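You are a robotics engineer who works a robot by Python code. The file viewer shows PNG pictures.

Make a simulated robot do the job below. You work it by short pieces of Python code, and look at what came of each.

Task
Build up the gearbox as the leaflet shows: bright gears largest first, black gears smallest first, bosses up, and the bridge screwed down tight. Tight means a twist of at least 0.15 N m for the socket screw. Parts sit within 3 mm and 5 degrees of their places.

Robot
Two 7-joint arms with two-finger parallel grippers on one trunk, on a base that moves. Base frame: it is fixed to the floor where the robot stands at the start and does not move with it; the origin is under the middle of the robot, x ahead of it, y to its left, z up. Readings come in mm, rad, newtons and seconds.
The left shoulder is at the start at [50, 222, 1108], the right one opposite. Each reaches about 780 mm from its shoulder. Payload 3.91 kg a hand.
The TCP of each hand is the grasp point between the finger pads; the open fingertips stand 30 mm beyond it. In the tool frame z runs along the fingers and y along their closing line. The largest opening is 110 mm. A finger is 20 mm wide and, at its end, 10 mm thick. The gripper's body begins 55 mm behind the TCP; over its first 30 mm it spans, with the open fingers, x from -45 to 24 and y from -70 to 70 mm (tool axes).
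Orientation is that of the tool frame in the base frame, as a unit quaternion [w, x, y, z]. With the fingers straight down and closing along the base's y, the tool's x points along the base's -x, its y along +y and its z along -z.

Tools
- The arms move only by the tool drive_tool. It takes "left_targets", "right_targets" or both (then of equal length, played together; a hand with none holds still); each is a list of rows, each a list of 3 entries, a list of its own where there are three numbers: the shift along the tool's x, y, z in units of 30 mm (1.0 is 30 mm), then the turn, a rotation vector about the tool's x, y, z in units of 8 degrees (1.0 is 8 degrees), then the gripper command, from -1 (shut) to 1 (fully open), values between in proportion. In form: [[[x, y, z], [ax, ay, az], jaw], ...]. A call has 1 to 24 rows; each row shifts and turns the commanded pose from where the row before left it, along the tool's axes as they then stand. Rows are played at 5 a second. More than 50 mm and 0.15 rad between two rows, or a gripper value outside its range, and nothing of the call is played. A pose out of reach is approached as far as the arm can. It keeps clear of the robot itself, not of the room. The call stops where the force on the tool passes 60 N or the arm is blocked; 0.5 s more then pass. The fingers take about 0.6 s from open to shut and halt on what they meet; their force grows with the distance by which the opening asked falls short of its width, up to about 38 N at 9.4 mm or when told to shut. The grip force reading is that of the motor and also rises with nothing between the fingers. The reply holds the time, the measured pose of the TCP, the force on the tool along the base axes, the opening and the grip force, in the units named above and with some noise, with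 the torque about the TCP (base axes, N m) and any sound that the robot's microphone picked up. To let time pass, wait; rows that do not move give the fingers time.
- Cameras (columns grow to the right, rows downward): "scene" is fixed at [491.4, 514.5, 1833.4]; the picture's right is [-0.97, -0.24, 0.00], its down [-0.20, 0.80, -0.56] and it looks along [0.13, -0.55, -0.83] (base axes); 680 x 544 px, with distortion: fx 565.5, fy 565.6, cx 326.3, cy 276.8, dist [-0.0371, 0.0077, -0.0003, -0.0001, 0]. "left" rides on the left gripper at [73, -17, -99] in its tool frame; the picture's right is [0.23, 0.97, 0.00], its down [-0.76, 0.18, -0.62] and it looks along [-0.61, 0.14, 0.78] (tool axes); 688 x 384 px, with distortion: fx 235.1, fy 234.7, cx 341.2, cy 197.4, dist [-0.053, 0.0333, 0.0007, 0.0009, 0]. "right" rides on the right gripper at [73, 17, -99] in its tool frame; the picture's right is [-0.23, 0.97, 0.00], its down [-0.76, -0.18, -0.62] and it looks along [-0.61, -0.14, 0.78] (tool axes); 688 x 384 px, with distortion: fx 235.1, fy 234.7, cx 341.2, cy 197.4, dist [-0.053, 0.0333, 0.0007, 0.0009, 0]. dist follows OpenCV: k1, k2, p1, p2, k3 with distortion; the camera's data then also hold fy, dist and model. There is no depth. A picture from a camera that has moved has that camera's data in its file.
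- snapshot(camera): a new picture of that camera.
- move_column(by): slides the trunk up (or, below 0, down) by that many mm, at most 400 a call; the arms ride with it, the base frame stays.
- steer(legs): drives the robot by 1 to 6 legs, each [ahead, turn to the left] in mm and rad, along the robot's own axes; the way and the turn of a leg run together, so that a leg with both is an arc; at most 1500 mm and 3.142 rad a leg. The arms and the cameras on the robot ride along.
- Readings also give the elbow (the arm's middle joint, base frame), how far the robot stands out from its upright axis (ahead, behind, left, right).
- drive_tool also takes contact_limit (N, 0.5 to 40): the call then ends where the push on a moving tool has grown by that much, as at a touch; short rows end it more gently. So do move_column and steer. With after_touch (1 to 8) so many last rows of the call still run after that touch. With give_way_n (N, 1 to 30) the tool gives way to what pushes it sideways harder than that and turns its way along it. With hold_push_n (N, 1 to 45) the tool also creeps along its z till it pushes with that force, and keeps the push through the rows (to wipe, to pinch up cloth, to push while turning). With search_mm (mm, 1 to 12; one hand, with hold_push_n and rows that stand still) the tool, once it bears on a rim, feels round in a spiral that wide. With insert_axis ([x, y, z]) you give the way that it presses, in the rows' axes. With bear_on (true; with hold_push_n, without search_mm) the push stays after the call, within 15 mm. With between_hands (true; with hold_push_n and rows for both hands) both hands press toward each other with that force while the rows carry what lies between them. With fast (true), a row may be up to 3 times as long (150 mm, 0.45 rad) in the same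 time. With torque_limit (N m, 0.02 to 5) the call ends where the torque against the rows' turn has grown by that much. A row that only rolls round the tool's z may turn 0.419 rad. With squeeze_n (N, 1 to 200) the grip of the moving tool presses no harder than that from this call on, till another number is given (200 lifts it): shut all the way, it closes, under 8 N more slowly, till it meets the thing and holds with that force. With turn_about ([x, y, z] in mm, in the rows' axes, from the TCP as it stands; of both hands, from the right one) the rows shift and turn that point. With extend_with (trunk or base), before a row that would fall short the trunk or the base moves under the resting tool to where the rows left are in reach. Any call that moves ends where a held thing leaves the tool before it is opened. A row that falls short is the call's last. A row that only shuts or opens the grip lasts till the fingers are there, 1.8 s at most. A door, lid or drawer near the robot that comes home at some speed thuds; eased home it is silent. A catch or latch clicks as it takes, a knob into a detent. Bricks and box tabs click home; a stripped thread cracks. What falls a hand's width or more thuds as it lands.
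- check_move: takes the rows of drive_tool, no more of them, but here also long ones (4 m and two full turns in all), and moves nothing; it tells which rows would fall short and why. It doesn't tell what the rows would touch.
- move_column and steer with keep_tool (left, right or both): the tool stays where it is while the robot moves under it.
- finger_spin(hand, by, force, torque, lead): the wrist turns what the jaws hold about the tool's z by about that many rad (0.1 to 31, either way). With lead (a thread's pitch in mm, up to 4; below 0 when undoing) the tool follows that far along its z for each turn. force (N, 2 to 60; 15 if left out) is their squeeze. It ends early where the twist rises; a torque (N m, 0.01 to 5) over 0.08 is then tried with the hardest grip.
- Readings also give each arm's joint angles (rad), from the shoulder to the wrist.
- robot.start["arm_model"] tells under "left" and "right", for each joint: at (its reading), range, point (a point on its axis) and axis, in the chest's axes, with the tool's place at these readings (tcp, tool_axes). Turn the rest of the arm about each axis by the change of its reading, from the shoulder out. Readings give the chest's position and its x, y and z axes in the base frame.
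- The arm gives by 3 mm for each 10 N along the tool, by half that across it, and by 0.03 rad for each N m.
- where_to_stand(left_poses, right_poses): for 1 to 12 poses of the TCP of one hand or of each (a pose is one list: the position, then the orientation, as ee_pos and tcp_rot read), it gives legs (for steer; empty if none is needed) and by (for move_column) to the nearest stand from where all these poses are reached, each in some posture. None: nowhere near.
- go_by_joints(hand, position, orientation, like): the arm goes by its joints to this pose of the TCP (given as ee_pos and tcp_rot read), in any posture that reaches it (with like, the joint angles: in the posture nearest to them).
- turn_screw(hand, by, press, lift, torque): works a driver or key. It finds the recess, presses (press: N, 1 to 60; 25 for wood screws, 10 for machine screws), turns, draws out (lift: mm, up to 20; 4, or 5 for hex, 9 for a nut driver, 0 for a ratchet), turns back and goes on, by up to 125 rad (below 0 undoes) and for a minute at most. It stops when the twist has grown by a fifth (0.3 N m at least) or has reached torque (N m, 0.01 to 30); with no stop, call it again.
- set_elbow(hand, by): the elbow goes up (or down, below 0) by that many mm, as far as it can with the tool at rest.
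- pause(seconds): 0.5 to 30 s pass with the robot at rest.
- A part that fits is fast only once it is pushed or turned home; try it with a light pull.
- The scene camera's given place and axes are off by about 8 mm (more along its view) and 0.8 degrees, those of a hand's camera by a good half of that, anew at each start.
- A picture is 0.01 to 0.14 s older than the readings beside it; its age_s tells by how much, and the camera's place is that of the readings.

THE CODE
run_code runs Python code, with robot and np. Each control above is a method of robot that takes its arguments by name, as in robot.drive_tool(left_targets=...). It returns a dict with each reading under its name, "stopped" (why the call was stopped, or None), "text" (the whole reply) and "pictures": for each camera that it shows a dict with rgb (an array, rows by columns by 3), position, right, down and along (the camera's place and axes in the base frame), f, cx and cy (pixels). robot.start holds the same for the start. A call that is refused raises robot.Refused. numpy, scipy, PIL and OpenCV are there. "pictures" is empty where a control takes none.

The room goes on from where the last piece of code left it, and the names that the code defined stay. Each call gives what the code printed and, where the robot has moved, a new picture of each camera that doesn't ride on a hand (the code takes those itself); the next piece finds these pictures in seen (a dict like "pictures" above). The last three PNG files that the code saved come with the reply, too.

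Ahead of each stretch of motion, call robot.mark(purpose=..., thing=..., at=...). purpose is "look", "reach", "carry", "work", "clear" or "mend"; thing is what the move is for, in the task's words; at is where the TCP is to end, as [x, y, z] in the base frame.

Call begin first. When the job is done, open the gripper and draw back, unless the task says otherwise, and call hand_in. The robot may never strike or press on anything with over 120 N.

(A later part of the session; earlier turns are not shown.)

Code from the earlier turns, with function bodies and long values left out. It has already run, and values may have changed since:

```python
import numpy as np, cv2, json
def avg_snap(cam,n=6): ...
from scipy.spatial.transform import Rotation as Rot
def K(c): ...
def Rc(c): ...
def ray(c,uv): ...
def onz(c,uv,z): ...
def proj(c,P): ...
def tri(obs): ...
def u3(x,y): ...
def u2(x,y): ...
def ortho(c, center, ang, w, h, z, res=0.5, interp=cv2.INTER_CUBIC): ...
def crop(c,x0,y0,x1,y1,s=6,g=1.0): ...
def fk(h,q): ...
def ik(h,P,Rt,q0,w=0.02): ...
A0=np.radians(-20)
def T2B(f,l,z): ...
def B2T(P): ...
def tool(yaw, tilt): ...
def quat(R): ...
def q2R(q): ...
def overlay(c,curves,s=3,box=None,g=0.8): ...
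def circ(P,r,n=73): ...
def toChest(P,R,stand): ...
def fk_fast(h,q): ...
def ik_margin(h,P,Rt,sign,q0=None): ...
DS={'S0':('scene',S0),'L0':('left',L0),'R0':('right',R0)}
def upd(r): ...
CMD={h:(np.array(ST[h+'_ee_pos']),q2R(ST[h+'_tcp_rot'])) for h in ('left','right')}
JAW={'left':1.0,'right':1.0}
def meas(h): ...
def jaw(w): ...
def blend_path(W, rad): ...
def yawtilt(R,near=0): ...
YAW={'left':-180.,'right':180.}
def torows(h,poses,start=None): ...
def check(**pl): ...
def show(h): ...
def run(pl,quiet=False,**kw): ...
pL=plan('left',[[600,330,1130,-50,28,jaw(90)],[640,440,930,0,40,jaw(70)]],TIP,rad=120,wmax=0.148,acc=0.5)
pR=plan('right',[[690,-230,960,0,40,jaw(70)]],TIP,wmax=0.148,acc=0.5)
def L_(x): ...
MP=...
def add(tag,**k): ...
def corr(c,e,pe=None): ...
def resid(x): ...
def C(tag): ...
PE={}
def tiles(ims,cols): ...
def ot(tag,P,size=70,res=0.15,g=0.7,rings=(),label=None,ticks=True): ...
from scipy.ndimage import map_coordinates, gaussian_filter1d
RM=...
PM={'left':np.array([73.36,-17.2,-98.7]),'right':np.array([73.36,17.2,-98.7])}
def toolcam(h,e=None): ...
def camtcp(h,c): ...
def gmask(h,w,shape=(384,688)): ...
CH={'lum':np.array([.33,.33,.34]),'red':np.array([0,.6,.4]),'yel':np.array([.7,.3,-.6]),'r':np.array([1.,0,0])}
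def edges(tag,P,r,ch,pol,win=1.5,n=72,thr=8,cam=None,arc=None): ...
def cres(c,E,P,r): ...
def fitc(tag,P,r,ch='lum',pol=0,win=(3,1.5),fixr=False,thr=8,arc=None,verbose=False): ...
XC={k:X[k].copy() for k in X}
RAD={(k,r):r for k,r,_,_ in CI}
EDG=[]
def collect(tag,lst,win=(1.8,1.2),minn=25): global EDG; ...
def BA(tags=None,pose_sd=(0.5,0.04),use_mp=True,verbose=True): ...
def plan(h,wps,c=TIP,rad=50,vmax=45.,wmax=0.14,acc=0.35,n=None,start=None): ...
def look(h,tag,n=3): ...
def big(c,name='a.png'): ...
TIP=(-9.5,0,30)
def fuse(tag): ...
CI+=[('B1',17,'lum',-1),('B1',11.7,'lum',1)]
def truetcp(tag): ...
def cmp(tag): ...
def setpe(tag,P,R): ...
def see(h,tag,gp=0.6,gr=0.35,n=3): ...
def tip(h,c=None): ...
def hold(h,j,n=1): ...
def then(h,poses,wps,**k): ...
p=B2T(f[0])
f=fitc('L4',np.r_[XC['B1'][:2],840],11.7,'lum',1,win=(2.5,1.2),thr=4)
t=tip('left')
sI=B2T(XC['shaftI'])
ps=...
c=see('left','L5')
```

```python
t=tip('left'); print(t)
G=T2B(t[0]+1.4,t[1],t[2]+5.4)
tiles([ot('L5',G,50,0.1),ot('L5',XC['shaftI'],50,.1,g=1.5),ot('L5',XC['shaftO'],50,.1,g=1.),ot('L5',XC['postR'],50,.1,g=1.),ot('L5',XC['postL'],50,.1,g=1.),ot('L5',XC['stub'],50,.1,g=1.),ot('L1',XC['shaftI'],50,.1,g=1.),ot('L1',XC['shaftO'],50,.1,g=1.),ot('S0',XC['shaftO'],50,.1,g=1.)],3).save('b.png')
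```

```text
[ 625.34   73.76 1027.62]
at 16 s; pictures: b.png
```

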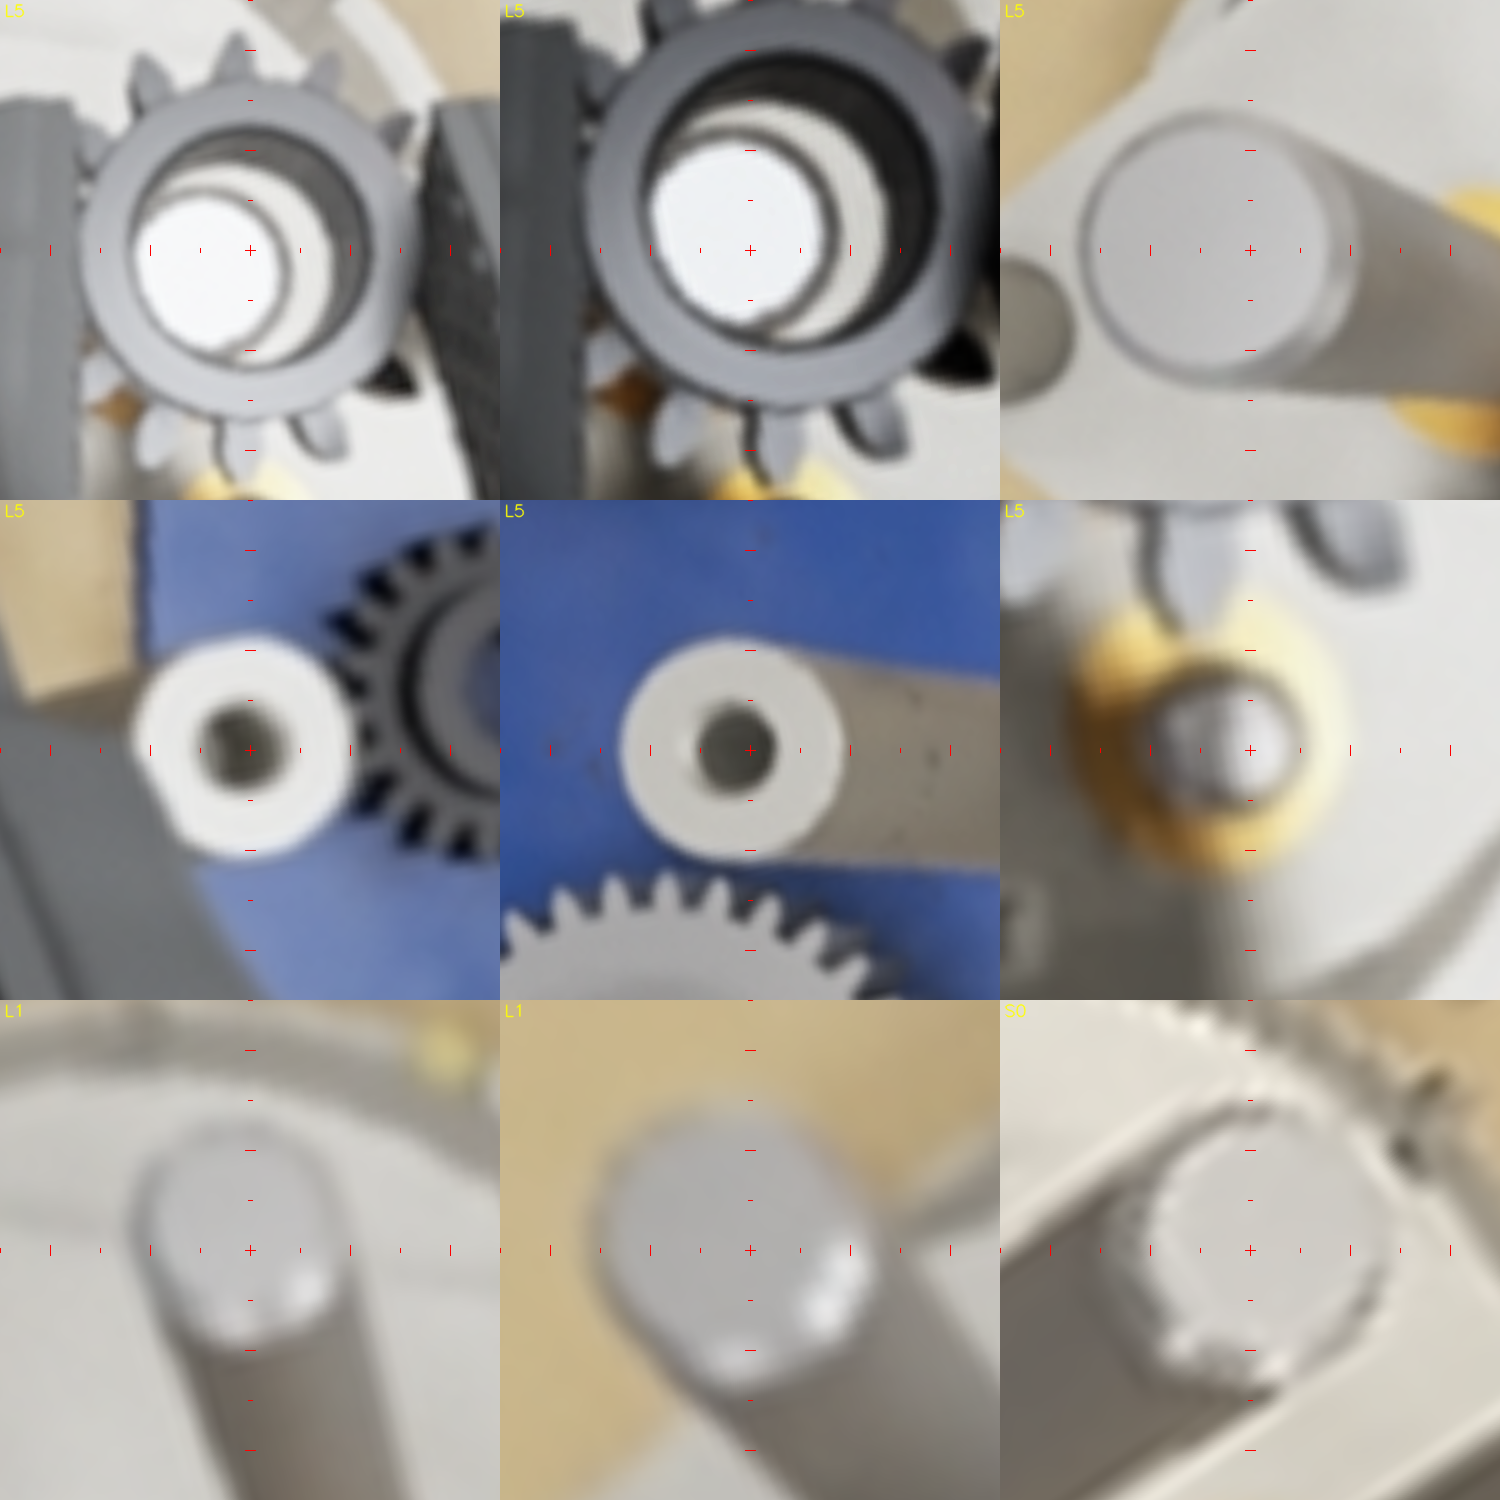

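```python
for t in MP:
    for k in ('shaftO','shaftI','stub','B1'): MP[t].pop(k,None)
EDG=[e for e in EDG if e[1]!='B1']
XC['shaftO']=T2B(626.6,153,1005); XC['shaftI']=T2B(627.3,75,1005)
def collect1(tag,k,r,ch,pol,arc=None,win=(3,1.5,1.2),thr=3):
    global EDG
    RAD.setdefault((k,r),r)
    f=fitc(tag,XC[k],RAD[(k,r)],ch,pol,win=win,thr=thr,arc=arc)
    if not f: print(tag,k,'none'); return
    E=edges(tag,f[0],f[1],ch,pol,1.0,thr=thr,arc=arc); e=cres(C(tag),E,f[0],f[1]); E=E[np.abs(e)<0.4]
    EDG=[e for e in EDG if not(e[0]==tag and e[1]==k and e[2]==r)]
    EDG.append((tag,k,r,E[::2],pol)); print(tag,k,B2T(f[0]),np.round(f[1:],2))
collect('L5',[c for c in CI if c[0] in ('postL','postR','redS','washR','sleeveA','sleeveB','W1','W2','W4','brL','brR')],win=(2.5,1.5,1.2))
collect1('L5','postL',11,'r',-1); collect1('L5','postR',11,'r',-1,arc=(-200,40))
collect1('L1','postL',11,'lum',-1); collect1('L1','postR',11,'lum',-1); collect1('S0','postL',11,'lum',-1);collect1('S0','postR',11,'lum',-1)
collect1('L5','shaftO',12,'lum',-1); collect1('L5','shaftI',9,'lum',-1,arc=(-170,40))
collect1('S0','shaftO',12,'lum',-1,win=(1.5,1.2)); collect1('S0','shaftI',9,'lum',-1,win=(1.5,1.2))
BA(pose_sd=(0.45,0.07),verbose=False)
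for k in ('postL','shaftO','shaftI','postR','W1','inL','inR','brL','brR','redS','washL'): print(k,B2T(XC[k]),[(q[1],round(float(v),2)) for q,v in RAD.items() if q[0]==k])
cmp('L5')
```

```text
L5 postL [624.89 240.72 988.9 ] [11.11 70.    0.09]
L5 postR [628.26   2.46 988.39] [11.14 40.    0.1 ]
L1 postL [625.34 239.27 988.9 ] [11.27 65.    0.09]
L1 postR [628.27   2.1  988.39] [10.86 72.    0.1 ]
S0 postL [624.77 239.29 988.9 ] [10.56 68.    0.1 ]
S0 postR [628.29   1.82 988.39] [10.93 72.    0.1 ]
L5 shaftO [ 626.21  154.52 1005.  ] [11.56 72.    0.1 ]
L5 shaftI [ 627.33   76.14 1005.  ] [ 8.81 72.    0.09]
S0 shaftO [ 625.68  153.53 1005.  ] [11.1  60.    0.09]
S0 shaftI [ 627.03   74.53 1005.  ] [ 8.79 64.    0.1 ]
scene [ 0.39 -1.91  0.23  0.69  0.09 -0.5 ] [1.27 1.51 1.75 0.06 0.06 0.05]
left [ 1.36 -2.7  -0.75  0.44  0.48 -0.04] [0.17 0.58 1.45 0.05 0.04 0.06]
right [ 0.74 -0.35  0.99 -0.1   0.08  0.04] [0.2  0.65 1.45 0.08 0.05 0.06]
finger [ 9.44 29.55  0.45] [0.13 0.79 0.27] chi/block 1.8971117971112423
postL [624.98 238.95 988.81] [(3.5, 3.87), (11, 11.06)]
shaftO [ 626.18  153.24 1004.61] [(12, 11.51)]
shaftI [ 627.02   75.16 1006.08] [(9, 8.73)]
postR [628.04   1.86 988.6 ] [(3.5, 4.0), (11, 10.98)]
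W1 [755.8  396.6  841.64] [(14, 14.1)]
inL [798.29 285.07 820.33] []
inR [802.32 -52.37 820.76] []
brL [846.95 241.89 848.71] [(3.8, 4.2)]
brR [850.27   4.8  848.04] [(3.8, 4.2)]
redS [ 750.27 -168.03  833.46] [(19.4, 18.88), (15, 14.85), (11.5, 11.17)]
washL [674.17 510.57 829.66] [(22.3, 22.13), (14, 14.01)]
L5 read-true [0.02 1.25 0.14] [0.11 0.04 0.16] cam-true [-0.65  0.23  0.48] [-0.05  0.07 -0.11] cmd-true [0.36 1.49 0.93] [-0.03  0.01  0.07]
at 16 s; pictures: none, as the robot has not moved
```

```python
CMD['left']=truetcp('L5'); t=tip('left'); print(t)
G=T2B(t[0]+1.4,t[1],t[2]+5.9)
for z,r,pol,arc in [(0,12.1,1,None),(0,17,-1,None),(-20,11.3,-1,(-150,30))]:
    f=fitc('L5',G+[0,0,z],r,'lum',pol,win=(2,1.2),thr=4,arc=arc); print(B2T(f[0]),np.round(f[1:],2))
f=fitc('L5',XC['shaftI'],8.8,'lum',-1,win=(2,1.2),arc=(-170,40)); print(B2T(f[0]),np.round(f[1:],2))
f=fitc('L5',XC['shaftI']-[0,0,2],10.7,'lum',1,win=(1.5,1.2),arc=(-140,30)); print(B2T(f[0]),np.round(f[1:],2))
# washer heights on the base
for tag,k,r in [('L5','shaftO',22),('L1','shaftO',22),('L1','shaftI',19),('S0','shaftO',22),('S0','shaftI',19),('R1','shaftO',22),('R1','shaftI',19)]:
    best=[]
    for z in np.arange(855,880,1.):
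        P=np.r_[XC[k][:2],z]; f=fitc(tag,P,r,'yel',-1,win=(2,1.2),thr=6)
        if f and f[2]>20: best.append((round(np.linalg.norm(f[0]-P),2),z,round(f[1],1),f[2]))
    print(tag,k,sorted(best)[:2])
```

```text
[ 625.39   72.7  1027.07]
[ 626.62   72.82 1032.97] [12.4  66.    0.09]
[ 626.53   72.81 1032.97] [16.51 37.    0.19]
[ 626.7    73.14 1012.97] [11.83 72.    0.02]
[ 627.04   75.15 1006.08] [ 8.72 72.    0.09]
[ 627.13   74.95 1004.08] [10.58 69.    0.02]
L5 shaftO [(np.float64(0.03), np.float64(874.0), np.float64(22.7), 21), (np.float64(0.25), np.float64(875.0), np.float64(22.6), 21)]
L1 shaftO [(np.float64(0.25), np.float64(872.0), np.float64(22.4), 47), (np.float64(0.36), np.float64(873.0), np.float64(22.4), 47)]
L1 shaftI [(np.float64(0.24), np.float64(874.0), np.float64(19.6), 43), (np.float64(0.34), np.float64(873.0), np.float64(19.7), 43)]
S0 shaftO [(np.float64(0.1), np.float64(872.0), np.float64(22.3), 54), (np.float64(0.6), np.float64(873.0), np.float64(22.3), 54)]
S0 shaftI [(np.float64(0.33), np.float64(872.0), np.float64(19.0), 54), (np.float64(0.38), np.float64(871.0), np.float64(19.0), 54)]
R1 shaftO [(np.float64(0.56), np.float64(870.0), np.float64(22.1), 50), (np.float64(0.56), np.float64(871.0), np.float64(22.1), 51)]
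R1 shaftI [(np.float64(0.46), np.float64(871.0), np.float64(19.1), 55), (np.float64(0.66), np.float64(870.0), np.float64(19.1), 55)]
at 16 s; pictures: none, as the robot has not moved
```

```python
def line(h,pts_steps,j=None,c=None,yaws=None):
    """straight pieces for the tip point with set row lengths; keeps the tilt; pts_steps: [([f,l,z],step),...]"""
    c=np.array(TIP if c is None else c,float); P,R=CMD[h]; cur=B2T(P+R@c); out=[]; j=JAW[h] if j is None else j
    for p,st in pts_steps:
        p=np.array(p,float); n=max(1,int(np.ceil(np.linalg.norm(p-cur)/st-1e-6)))
        for k in range(1,n+1): out.append((T2B(*(cur+(p-cur)*k/n))-R@c,R,j,YAW[h]))
        cur=p
    return out
def mtip(h,c=None):
    P,R=meas(h); return B2T(P+R@np.array(TIP if c is None else c))
t=tip('left'); x,y=t[0]+0.45,t[1]+2.2
ps=line('left',[([x,y,t[2]-2],3),([x,y,1014],3),([x,y,893],15),([x,y,883.5],1.6)]); print(len(ps))
r=run({'left':ps},contact_limit=5)
print(r['text'][:400]); print(mtip('left'))
c=see('left','L6'); big(c)
```

```text
21
STOPPED: stopped in row 19 (left hand): the force on the tool changed by as much as was asked; the commanded pose now lies on the row's line, as far along as the tool got
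left t 23.1 tcpT [613.89  75.52 919.4 ] yt [-0.14 39.91] err [0. 0. 0.] [0. 0. 0.] F [ 0.04 -1.58 -0.7 ] w 32.5 g 38.2 q [ 1.87  0.27 -2.    1.99 -2.16  1.28  1.9 ]
time_s: 23.1
left_ee_pos: [602.7, -139.0, 919.4]
left_tcp_rot: [0.061, 0.926, -0.164, 0.336]
left_contact_force: [-0.5, -1.5, -0.7]
left_torque: [-0.05, 0.05, -0.08]
left_gripper_width: 32.5
left_grip_force: 38.2
left_joint angles: [1.869, 0.267, -2.004, 1.988, -2.164, 1.279, 1.897]
left_elbow: [575.3, 152.0, 1180.5]
right_ee_pos: [560.0, -447.4, 989.7]
right_tcp_rot: [0.06, 0.926, -0.164, 0.336]

[625.86  75.41 890.29]
L6 cam-cmd [ 0.74  0.95 -1.05] [0.03 0.1  0.05] read-cmd [0. 0. 0.]
at 23 s; pictures: scene, a.png
```

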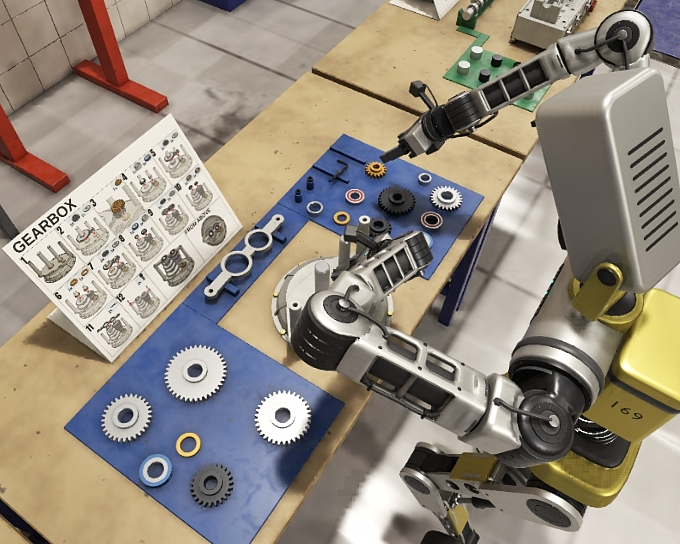

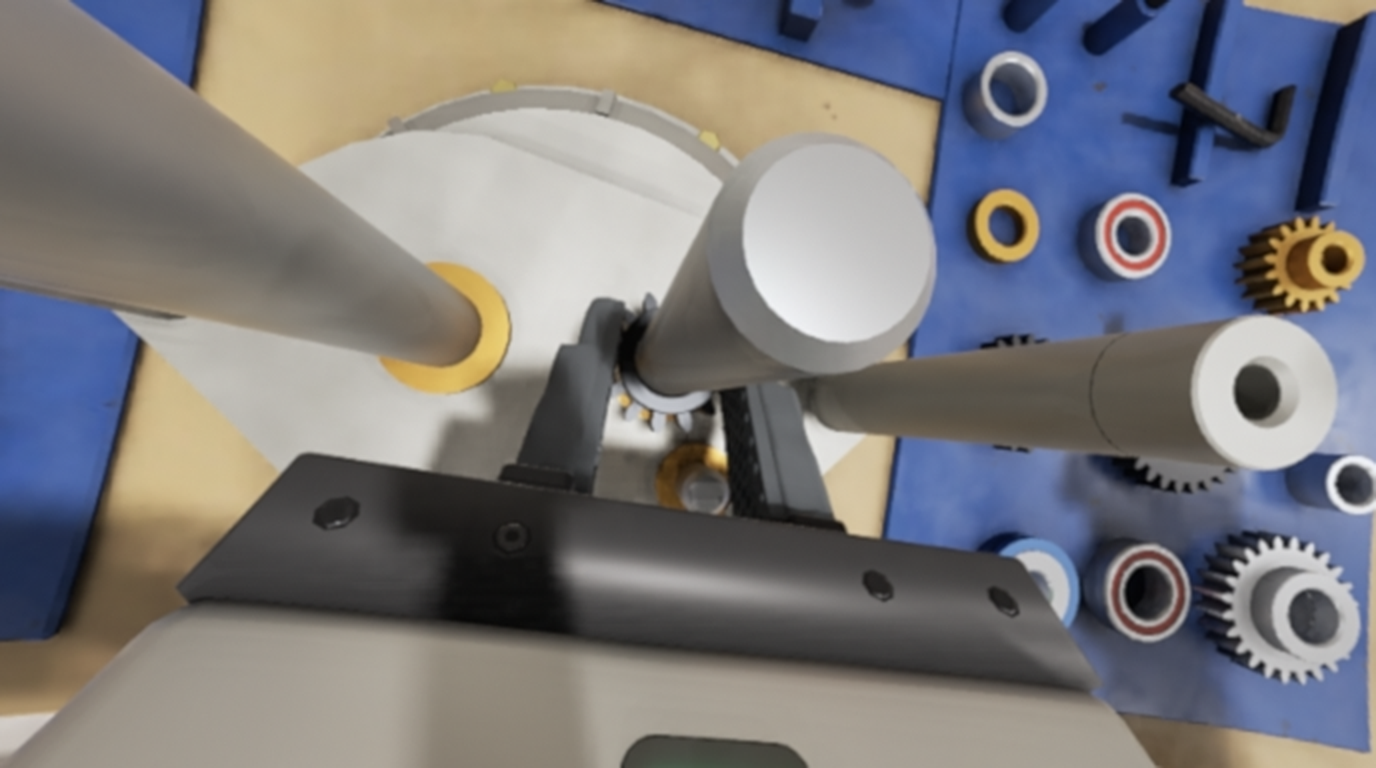

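```python
collect('L6',[c for c in CI if c[0] in ('redS','washR','sleeveA')],win=(2.5,1.5,1.2))
collect1('L6','postR',11,'r',-1,arc=(-170,-10),win=(6,3,1.5,1.2))
collect1('L6','shaftI',9,'lum',-1,win=(8,3,1.5,1.2))
XC['seatO']=np.r_[XC['shaftO'][:2],873]; XC['seatI']=np.r_[XC['shaftI'][:2],873]
collect1('L6','seatO',22.4,'yel',-1,arc=(-200,-10),thr=8); 
for tg in ('L1','S0','R1'): collect1(tg,'seatO',22.4,'yel',-1,thr=8,win=(1.5,1.2)); collect1(tg,'seatI',19.3,'yel',-1,thr=8,win=(1.5,1.2))
BA(pose_sd=(0.45,0.07),verbose=False)
for k in ('postL','shaftO','shaftI','postR','seatO','seatI','W1','inL','inR','brL','brR','redS','washL'): print(k,B2T(XC[k]),[(q[1],round(float(v),2)) for q,v in RAD.items() if q[0]==k])
cmp('L6')
CMD['left']=truetcp('L6'); print(tip('left'))
t=tip('left')
cur=[(circ(np.r_[XC['shaftO'][:2],z],22.4),col) for z,col in [(872,(255,0,0)),(876,(0,255,0))]]+[(circ(np.r_[XC['shaftO'][:2],z],13.5),col) for z,col in [(872,(255,0,0)),(876,(0,255,0))]]
cur+=[(circ(T2B(t[0]+1.2,t[1],t[2]+5.9),17),(255,255,0))]
overlay(C('L6'),cur,7,(170,110,400,270)).save('b.png')
```

```text
L6 postR [628.24   0.18 988.6 ] [11.16 72.    0.1 ]
L6 shaftI [ 626.96   76.   1006.08] [ 8.57 66.    0.09]
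L6 seatO [625.85 153.68 873.  ] [22.6 72.   0.1]
L1 seatO [626.07 152.9  873.  ] [22.35 43.    0.1 ]
L1 seatI [627.38  75.08 873.  ] [19.72 42.    0.1 ]
S0 seatO [625.89 153.6  873.  ] [22.31 49.    0.15]
S0 seatI [626.56  76.02 873.  ] [19.   54.    0.09]
R1 seatO [625.12 150.85 873.  ] [21.98 48.    0.1 ]
R1 seatI [626.08  73.15 873.  ] [18.97 52.    0.07]
scene [-0.65 -0.58  1.66  0.74  0.13 -0.49] [1.18 1.27 1.68 0.05 0.05 0.05]
left [ 1.51 -2.83  0.4   0.47  0.44 -0.05] [0.16 0.53 1.41 0.04 0.04 0.06]
right [ 0.78 -0.37  1.84 -0.06  0.08  0.04] [0.2  0.61 1.42 0.07 0.05 0.06]
finger [ 9.38 29.65  0.23] [0.13 0.74 0.27] chi/block 2.215396602687166
postL [625.29 239.13 987.82] [(3.5, 3.87), (11, 11.06)]
shaftO [ 626.48  153.4  1003.52] [(12, 11.52)]
shaftI [ 627.41   75.19 1004.14] [(9, 8.56)]
postR [628.31   2.06 987.86] [(3.5, 4.01), (11, 10.9)]
seatO [626.39 153.09 870.65] [(22.4, 22.39)]
seatI [627.53  75.03 870.35] [(19.3, 19.09)]
W1 [756.02 396.51 840.85] [(14, 14.1)]
inL [798.44 285.11 819.56] []
inR [802.55 -52.19 819.74] []
brL [847.08 241.94 847.92] [(3.8, 4.19)]
brR [850.35   4.88 847.31] [(3.8, 4.2)]
redS [ 750.34 -167.88  832.8 ] [(19.4, 18.94), (15, 14.84), (11.5, 11.11)]
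washL [674.47 510.43 828.76] [(22.3, 22.12), (14, 14.0)]
L6 read-true [-0.53  0.21  1.28] [-0.09 -0.02 -0.05] cam-true [0.22 1.16 0.24] [-0.06  0.08  0.  ] cmd-true [-0.53  0.21  1.28] [-0.09 -0.02 -0.05]
[626.37  75.25 889.01]
at 23 s; pictures: b.png
```

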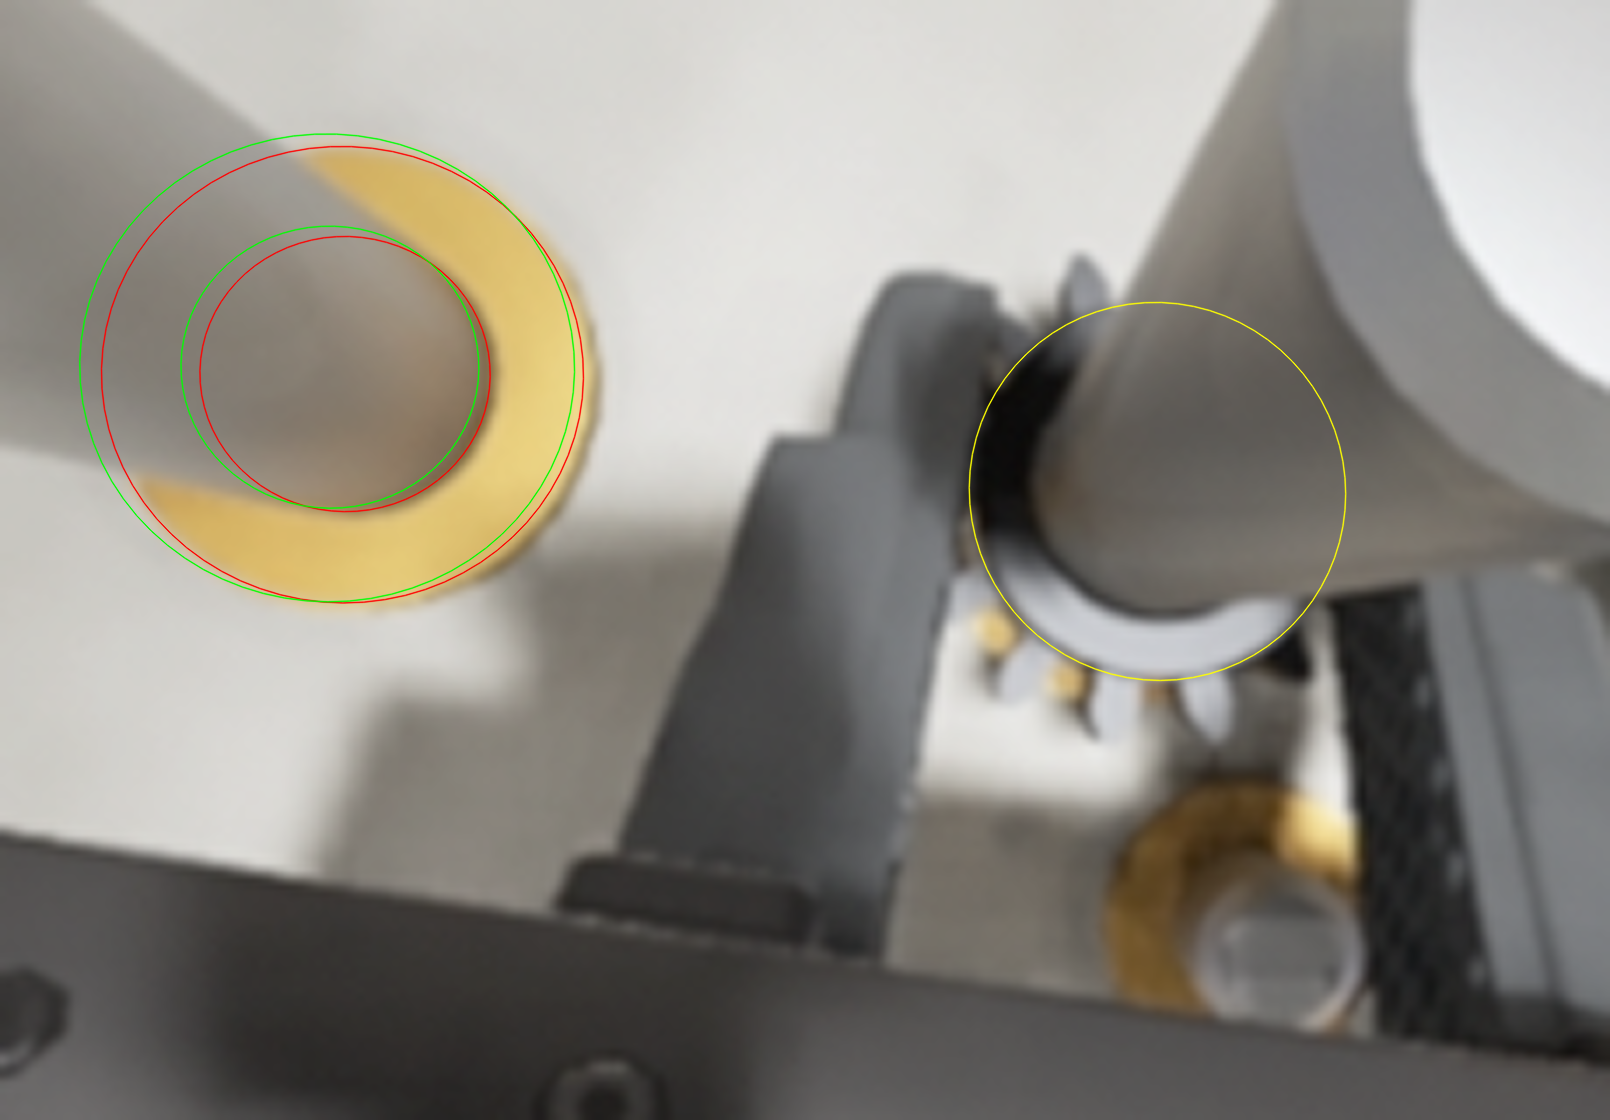

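```python
t=tip('left')
ps=line('left',[([t[0],t[1],884],1.0)])
r=run({'left':ps},contact_limit=8)
print(r['text'][:150]); print(mtip('left'),r['left_torque'])
c=see('left','L7')
t=tip('left'); print(t)
```

```text
left t 24.6 tcpT [613.68  74.06 915.8 ] yt [-0.35 39.99] err [-0.74 -1.25  2.69] [-0.26 -0.09 -0.25] F [-0.23 -3.17 -0.7 ] w 32.5 g 37.6 q [ 1.86  0.27 -2.01  1.99 -2.18  1.27  1.9 ]
time_s: 24.6
left_ee_pos: [602.0, -140.3, 915.8]
left_tcp_rot: [0.063, 0.925, -0.165, 0.336]
left_contact_force: [-1.3, -2.9, -0.7]
left_torque: [-0.1
[625.68  73.82 886.71] [-0.12, 0.08, -0.03]
L7 cam-cmd [-0.5   1.22  0.94] [-0.02 -0.   -0.15] read-cmd [-0.74 -1.25  2.69]
[626.01  75.2  885.09]
at 25 s; pictures: scene
```

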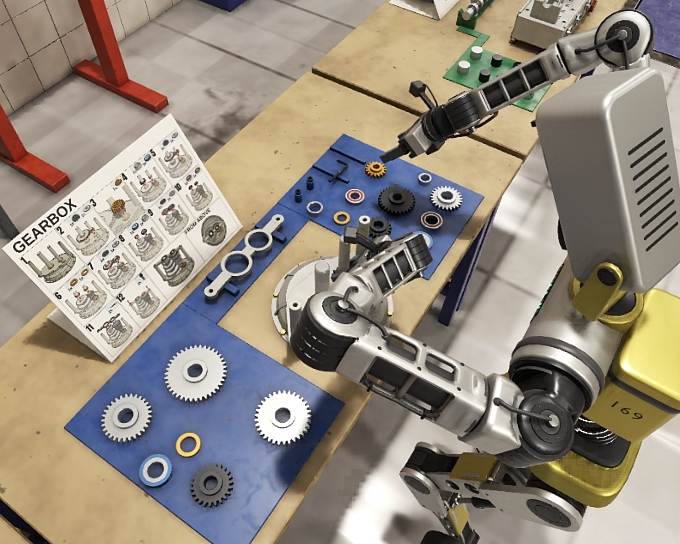

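```python
t=tip('left'); p=B2T(XC['W1'])
robot.mark(purpose='clear',thing='smallest black gear',at=L_(T2B(t[0]-40,t[1],1000)))
run({'left':hold('left',jaw(48))},quiet=True)
robot.mark(purpose='reach',thing='largest bright gear',at=L_(T2B(p[0]-12,p[1],862)))
ps=plan('left',[[t[0]-28,t[1],t[2]+38,0,40,jaw(48)],[t[0]-32,t[1]+5,1045,0,40,jaw(48)],[700,330,1030,0,40,jaw(64)],[p[0],p[1],930,0,40,jaw(64)],[p[0],p[1],862,0,40,jaw(64)]],TIP,rad=[20,50,70,35])
print(len(ps)); check(left=ps)
run({'left':ps})
c=see('left','L8'); big(c)
S1=look('scene','S1',8)
def harm(tag,P,r0,r1,Ns=range(10,46),ch='lum',arc=None,usemask=True):
    c=C(tag); h=DS[tag][0]; img=DS[tag][1]['rgbf']@CH[ch]
    if 'mask' not in DS[tag][1]: DS[tag][1]['mask']=gmask(h,DS[tag][1].get('w',110))
    th=np.linspace(0,2*np.pi,1440,endpoint=False); rs=np.linspace(r0,r1,5)
    Q=np.array(P)+rs[:,None,None]*np.stack([np.cos(th+A0),np.sin(th+A0),0*th],1)[None]
    uv=proj(c,Q.reshape(-1,3)); I=map_coordinates(img,[uv[:,1],uv[:,0]],order=1,mode='nearest').reshape(5,-1).mean(0)
    ok=(map_coordinates(DS[tag][1]['mask'],[uv[:,1],uv[:,0]],order=0,cval=1).reshape(5,-1).max(0)==0) if usemask else np.ones(len(th),bool)
    if arc is not None: ok&=((np.degrees(th)-arc[0])%360)<(arc[1]-arc[0])
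    out={}
    for N in Ns:
        sg=1440/N/2; w=ok.astype(float); base=gaussian_filter1d(I*w,sg,mode='wrap')/np.maximum(gaussian_filter1d(w,sg,mode='wrap'),1e-6)
        out[N]=((I-base)*w*np.exp(1j*N*th)).sum()/max(w.sum(),1)*2
    return out
def bestN(o): N=max(o,key=lambda k:abs(o[k])); return N,round(abs(o[N]),1),round(np.degrees(np.angle(o[N]))/N,2)
for k,r in [('W1',57.5),('W2',50),('W3',44),('W4',36.5),('B2',29),('B3',35),('B4',42.5),('idler',24.5)]:
    print(k,[(tg,bestN(harm(tg,np.r_[XC[k][:2],832],r-1,r+1))) for tg in ('S0','L2','L5','L8','R2','R0','L1') if np.all(np.abs(proj(C(tg),XC[k])-[340,192])<[330,190]) or tg=='S0'])
tiles([ot('L8',XC['W1'],140,.2),ot('S1',np.r_[XC['shaftI'][:2],883],70,.1,g=.5)],2).save('b.png')
```

```text
16
every row is in reach
left t 28.7 tcpT [742.86 398.93 893.7 ] yt [ 0.18 40.12] err [-1.15  2.42  2.61] [ 0.13 -0.12  0.18] F [0.39 0.68 0.  ] w 63.4 g 0.0 q [ 1.71  1.03 -1.99  1.6  -2.04  0.72  0.86]
L8 cam-cmd [-1.05  1.63  2.6 ] [ 0.2  -0.06  0.12] read-cmd [-1.15  2.42  2.61]
W1 [('S0', (38, np.float64(71.7), np.float64(-0.94))), ('L2', (38, np.float64(60.2), np.float64(-0.98))), ('L5', (38, np.float64(28.9), np.float64(-1.06))), ('L8', (38, np.float64(60.8), np.float64(-1.22))), ('R0', (10, np.float64(0.0), np.float64(0.0))), ('L1', (37, np.float64(11.3), np.float64(3.05)))]
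W2 [('S0', (33, np.float64(79.6), np.float64(-2.01))), ('L2', (32, np.float64(61.0), np.float64(-3.47))), ('L5', (33, np.float64(37.4), np.float64(-1.93))), ('R0', (33, np.float64(22.2), np.float64(-2.01))), ('L1', (33, np.float64(22.5), np.float64(-1.94)))]
W3 [('S0', (29, np.float64(66.3), np.float64(5.82))), ('L2', (28, np.float64(42.2), np.float64(-1.3))), ('L8', (29, np.float64(46.4), np.float64(5.78))), ('R0', (10, np.float64(0.0), np.float64(0.0))), ('L1', (29, np.float64(7.0), np.float64(5.35)))]
W4 [('S0', (24, np.float64(42.4), np.float64(-0.84))), ('L5', (24, np.float64(39.1), np.float64(-1.06))), ('R2', (10, np.float64(0.0), np.float64(0.0))), ('R0', (24, np.float64(57.7), np.float64(-0.66))), ('L1', (24, np.float64(59.0), np.float64(-0.98)))]
B2 [('S0', (11, np.float64(7.9), np.float64(-2.22))), ('L5', (19, np.float64(11.3), np.float64(0.71))), ('R2', (17, np.float64(28.9), np.float64(-4.37))), ('R0', (19, np.float64(11.1), np.float64(-5.81))), ('L1', (18, np.float64(7.2), np.float64(-3.38)))]
B3 [('S0', (22, np.float64(18.7), np.float64(-5.52))), ('L2', (22, np.float64(14.6), np.float64(3.21))), ('R0', (24, np.float64(4.7), np.float64(-4.42))), ('L1', (24, np.float64(3.8), np.float64(-4.46)))]
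B4 [('S0', (27, np.float64(14.4), np.float64(-3.44))), ('L5', (28, np.float64(9.9), np.float64(0.22))), ('R2', (29, np.float64(5.8), np.float64(3.57))), ('R0', (27, np.float64(14.0), np.float64(-6.02))), ('L1', (27, np.float64(12.2), np.float64(-4.15)))]
idler [('S0', (16, np.float64(37.2), np.float64(3.26))), ('L5', (16, np.float64(30.6), np.float64(3.43))), ('R2', (16, np.float64(58.1), np.float64(3.15))), ('R0', (16, np.float64(25.7), np.float64(2.91))), ('L1', (16, np.float64(22.9), np.float64(3.15)))]
at 29 s; pictures: scene, a.png, b.png
```

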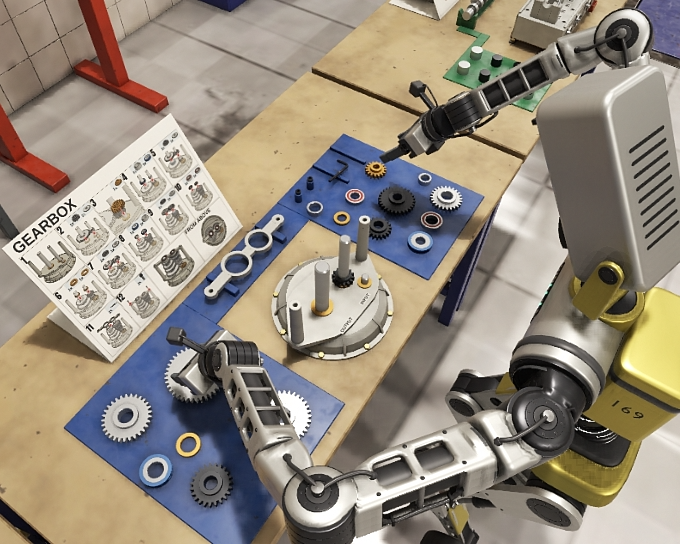

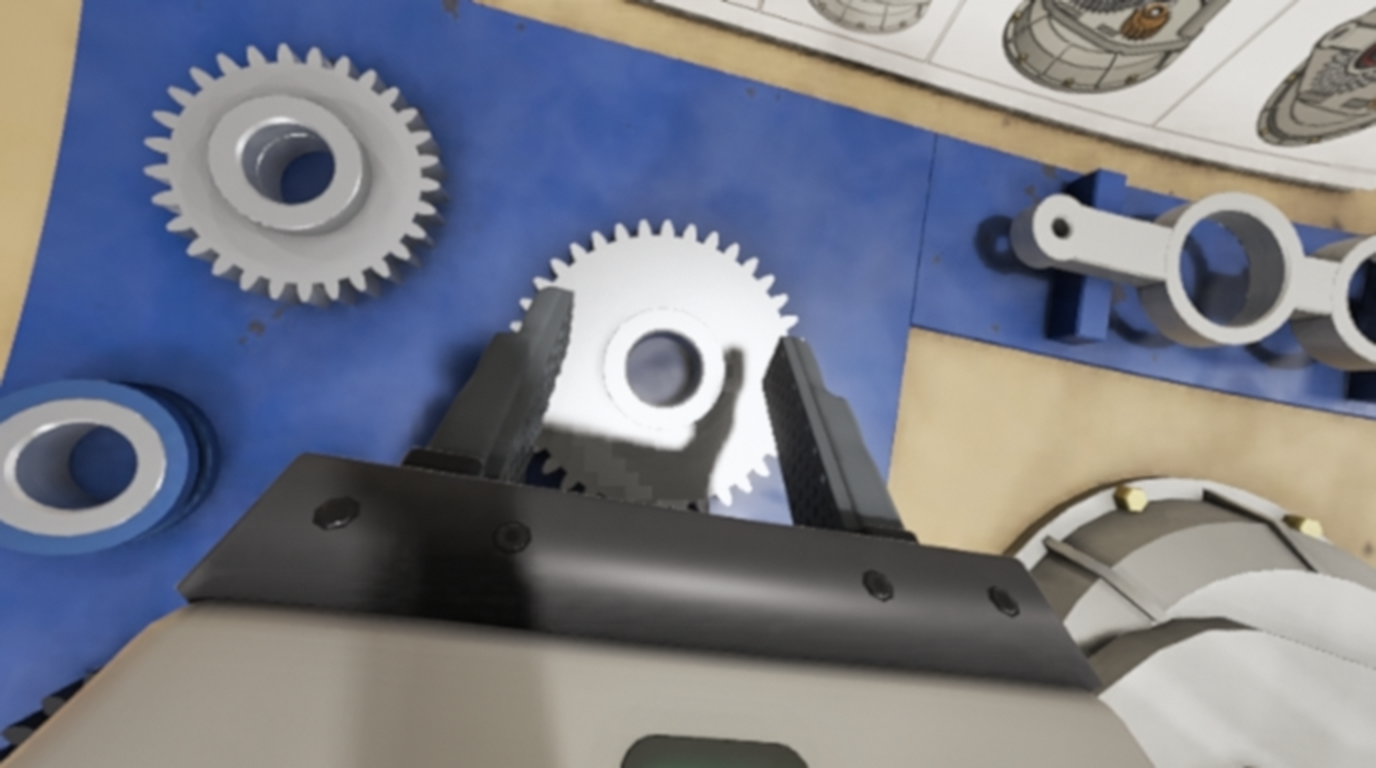

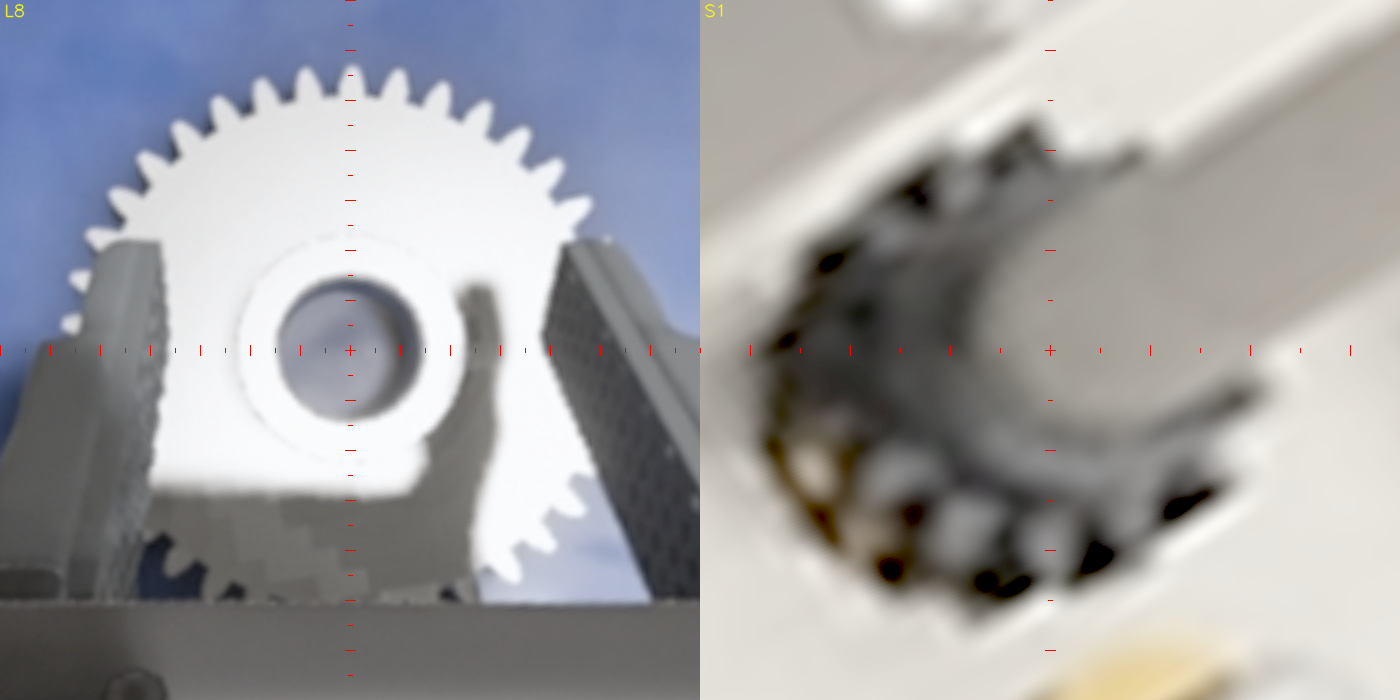

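```python
def resync(h,tag,gp=1.0,gr=0.5):
    c=DS[tag][1]; P,R=camtcp(h,c); Pc,Rc_=CMD[h]
    CMD[h]=(Pc+gp*(P-Pc),Rot.from_rotvec(gr*Rot.from_matrix(R@Rc_.T).as_rotvec()).as_matrix()@Rc_); setpe(tag,*CMD[h])
resync('left','L8',0.8,0.4)
def phase(tag,P,N,dr=(-1,1.2),sign=1,**k):
    o=harm(tag,P,1.5*N+dr[0],1.5*N+dr[1],[N],**k)[N]*sign; return np.degrees(np.angle(o))/N,abs(o)
def mesh_turn(phA,NA,thAB,phB,NB):
    """turn (deg) that gear B needs to mesh with A; thAB: direction from A to B"""
    u=(phA-thAB)*NA+(phB-thAB-180)*NB
    return ((180-u+180)%360-180)/NB
P5,R5=truetcp('L5'); t5=B2T(P5+R5@np.array(TIP))
f=fitc('L5',T2B(t5[0]+1.2,t5[1],t5[2]+5.5),12.3,'lum',1,win=(2,1.2))
print('B1 phase L5',phase('L5',f[0]-[0,0,8],14,sign=-1,arc=(-40,40)),phase('L5',f[0]-[0,0,8],14,dr=(-2,0),sign=-1,arc=(-40,40)),'L3',phase('L3',T2B(649.4,436,832),14,arc=(60,220)), 'S1',phase('S1',np.r_[XC['shaftI'][:2],883.3],14,dr=(-2,0),arc=(115,220)))
f=fitc('L8',XC['W1'],14.3,'lum',1); p=B2T(f[0]); print(p,f[1:],fitc('L8',f[0],22.6,'lum',0,win=(1.5,1.2),thr=2)[1:])
phW=phase('L8',f[0]-[0,0,8],38,arc=(-60,60)); print(phW)
d=mesh_turn(0.2,14,90,phW[0],38); print('turn',d,tip('left'))
```

```text
B1 phase L5 (np.float64(1.4338480775433935), np.float64(41.5055248296575)) (np.float64(1.9015328206827533), np.float64(39.13759511061503)) L3 (np.float64(-3.075771055357707), np.float64(30.03720236382926)) S1 (np.float64(-0.5327460375046524), np.float64(28.84958586877348))
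[756.07 397.26 840.85] (np.float64(14.759501075303211), 72, np.float64(0.10806050646505508)) (np.float64(22.654040840438558), 58, np.float64(0.20064943513832428))
(np.float64(-1.3082269607421686), np.float64(70.97851328061134))
turn -3.5022993550473025 [755.03 398.44 864.41]
at 29 s; pictures: none, as the robot has not moved
```

```python
ps=plan('left',[[p[0]-0.5,p[1],837,3.6,40,jaw(64)]],TIP,vmax=8,n=5)
y0,c0=YAW['left'],CMD['left']; CMD['left']=ps[-1][:2]; YAW['left']=3.6
ps+=line('left',[([p[0]-0.5,p[1],828.5],1.3)]); CMD['left']=c0; YAW['left']=y0
r=run({'left':ps},contact_limit=4)
print(mtip('left'))
c=see('left','L9',gp=0.5); print(tip('left'))
f=fitc('L9',XC['W1'],14.5,'lum',1); print(B2T(f[0]),f[1:])
big(c)
```

```text
STOPPED: stopped in row 8 (left hand): the force on the tool changed by as much as was asked; the commanded pose now lies on the row's line, as far along as the tool got
left t 31.1 tcpT [743.64 397.94 866.4 ] yt [ 3.49 40.05] err [0. 0. 0.] [0. 0. 0.] F [ 0.05 -0.73  0.2 ] w 63.4 g 0.0 q [ 1.64  0.99 -1.98  1.58 -2.15  0.72  1.  ]
[755.65 398.68 837.32]
L9 cam-cmd [-0.08 -0.62  0.33] [ 0.07 -0.08  0.03] read-cmd [0. 0. 0.]
[755.64 398.53 837.41]
[755.39 398.59 840.85] (np.float64(14.883169317461277), 71, np.float64(0.13064960062841588))
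at 31 s; pictures: scene, a.png
```

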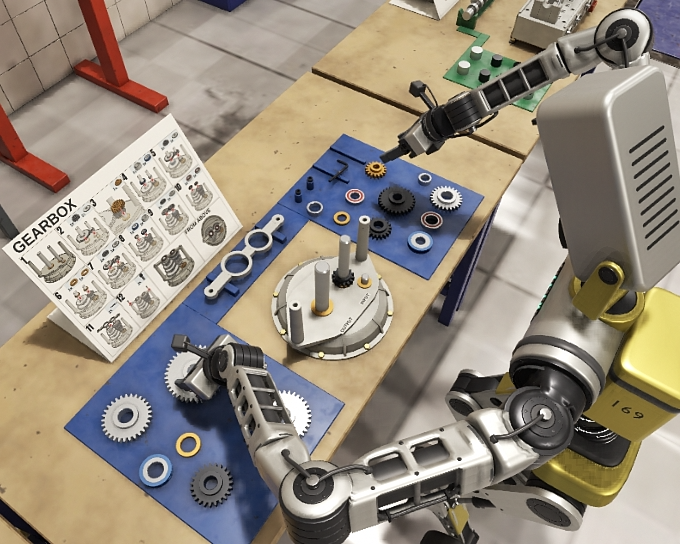

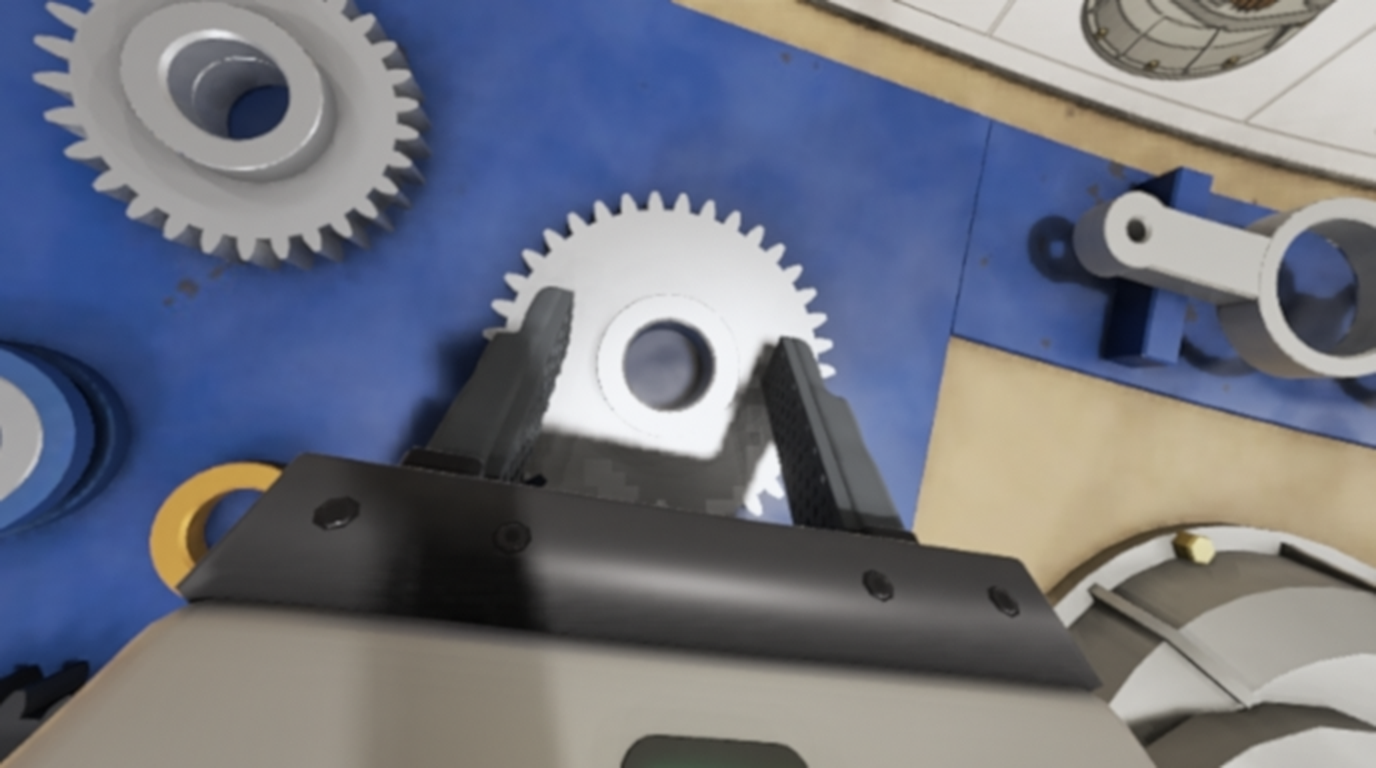

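```python
for tag,k,N in [('L9','W3',29),('L8','W3',29),('L4','W1',38),('L3','W1',38),('L6','W4',24),('S0','W2',33),('S0','W3',29)]:
    f=fitc(tag,XC[k],22.6,'lum',0,win=(2.5,1.2),thr=3); f2=fitc(tag,XC[k],14.5,'lum',1,win=(2.5,1.2))
    Pc=f2[0]; out=[]
    for z in np.arange(828,839.1,0.5):
        out.append((abs(harm(tag,np.r_[Pc[:2],z],1.5*N-1,1.5*N+1.5,[N],ch='r')[N]),z))
    print(tag,k,B2T(f[0]),round(f[1],1),B2T(f2[0]),round(f2[1],1),[(round(a,1),float(z)) for a,z in sorted(out)[::-1][:3]])
c=C('L9'); f=fitc('L9',XC['W3'],14.5,'lum',1,win=(2.5,1.2)); Pc=f[0]
cur=[(circ(Pc,22.6),(255,0,0))]+[(circ(Pc-[0,0,8],r),(0,255,0)) for r in (22.6,46.5)]+[(circ(Pc-[0,0,21],46.5),(255,255,0))]
overlay(c,cur,7,(0,0,230,150),1.2).save('a.png')
crop(DS['L9'][1],240,110,450,270,8,1.3).save('b.png')
```

```text
L9 W3 [800.77 539.43 840.8 ] 23.1 [800.57 539.03 840.8 ] 14.1 [(np.float64(57.8), 833.5), (np.float64(57.0), 834.0), (np.float64(56.0), 833.0)]
L8 W3 [801.35 538.   840.8 ] 23.0 [801.18 537.73 840.8 ] 14.1 [(np.float64(62.4), 833.5), (np.float64(61.3), 834.0), (np.float64(61.1), 833.0)]
L4 W1 [755.43 396.97 840.85] 22.7 [754.82 397.13 840.85] 14.0 [(np.float64(78.2), 833.5), (np.float64(78.0), 834.0), (np.float64(75.0), 833.0)]
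L3 W1 [756.41 396.51 840.85] 22.8 [756.02 396.51 840.85] 14.1 [(np.float64(79.1), 833.5), (np.float64(78.0), 834.0), (np.float64(77.3), 833.0)]
L6 W4 [ 565.26 -288.01  840.68] 23.2 [ 565.42 -286.95  840.68] 13.7 [(np.float64(58.8), 833.5), (np.float64(53.7), 833.0), (np.float64(50.2), 834.0)]
S0 W2 [563.   372.05 840.74] 23.6 [563.69 373.46 840.74] 14.5 [(np.float64(87.7), 833.5), (np.float64(87.2), 833.0), (np.float64(87.2), 834.0)]
S0 W3 [801.22 537.22 840.8 ] 22.5 [800.99 537.09 840.8 ] 14.3 [(np.float64(76.1), 833.5), (np.float64(75.7), 834.0), (np.float64(75.1), 833.0)]
at 31 s; pictures: a.png, b.png
```

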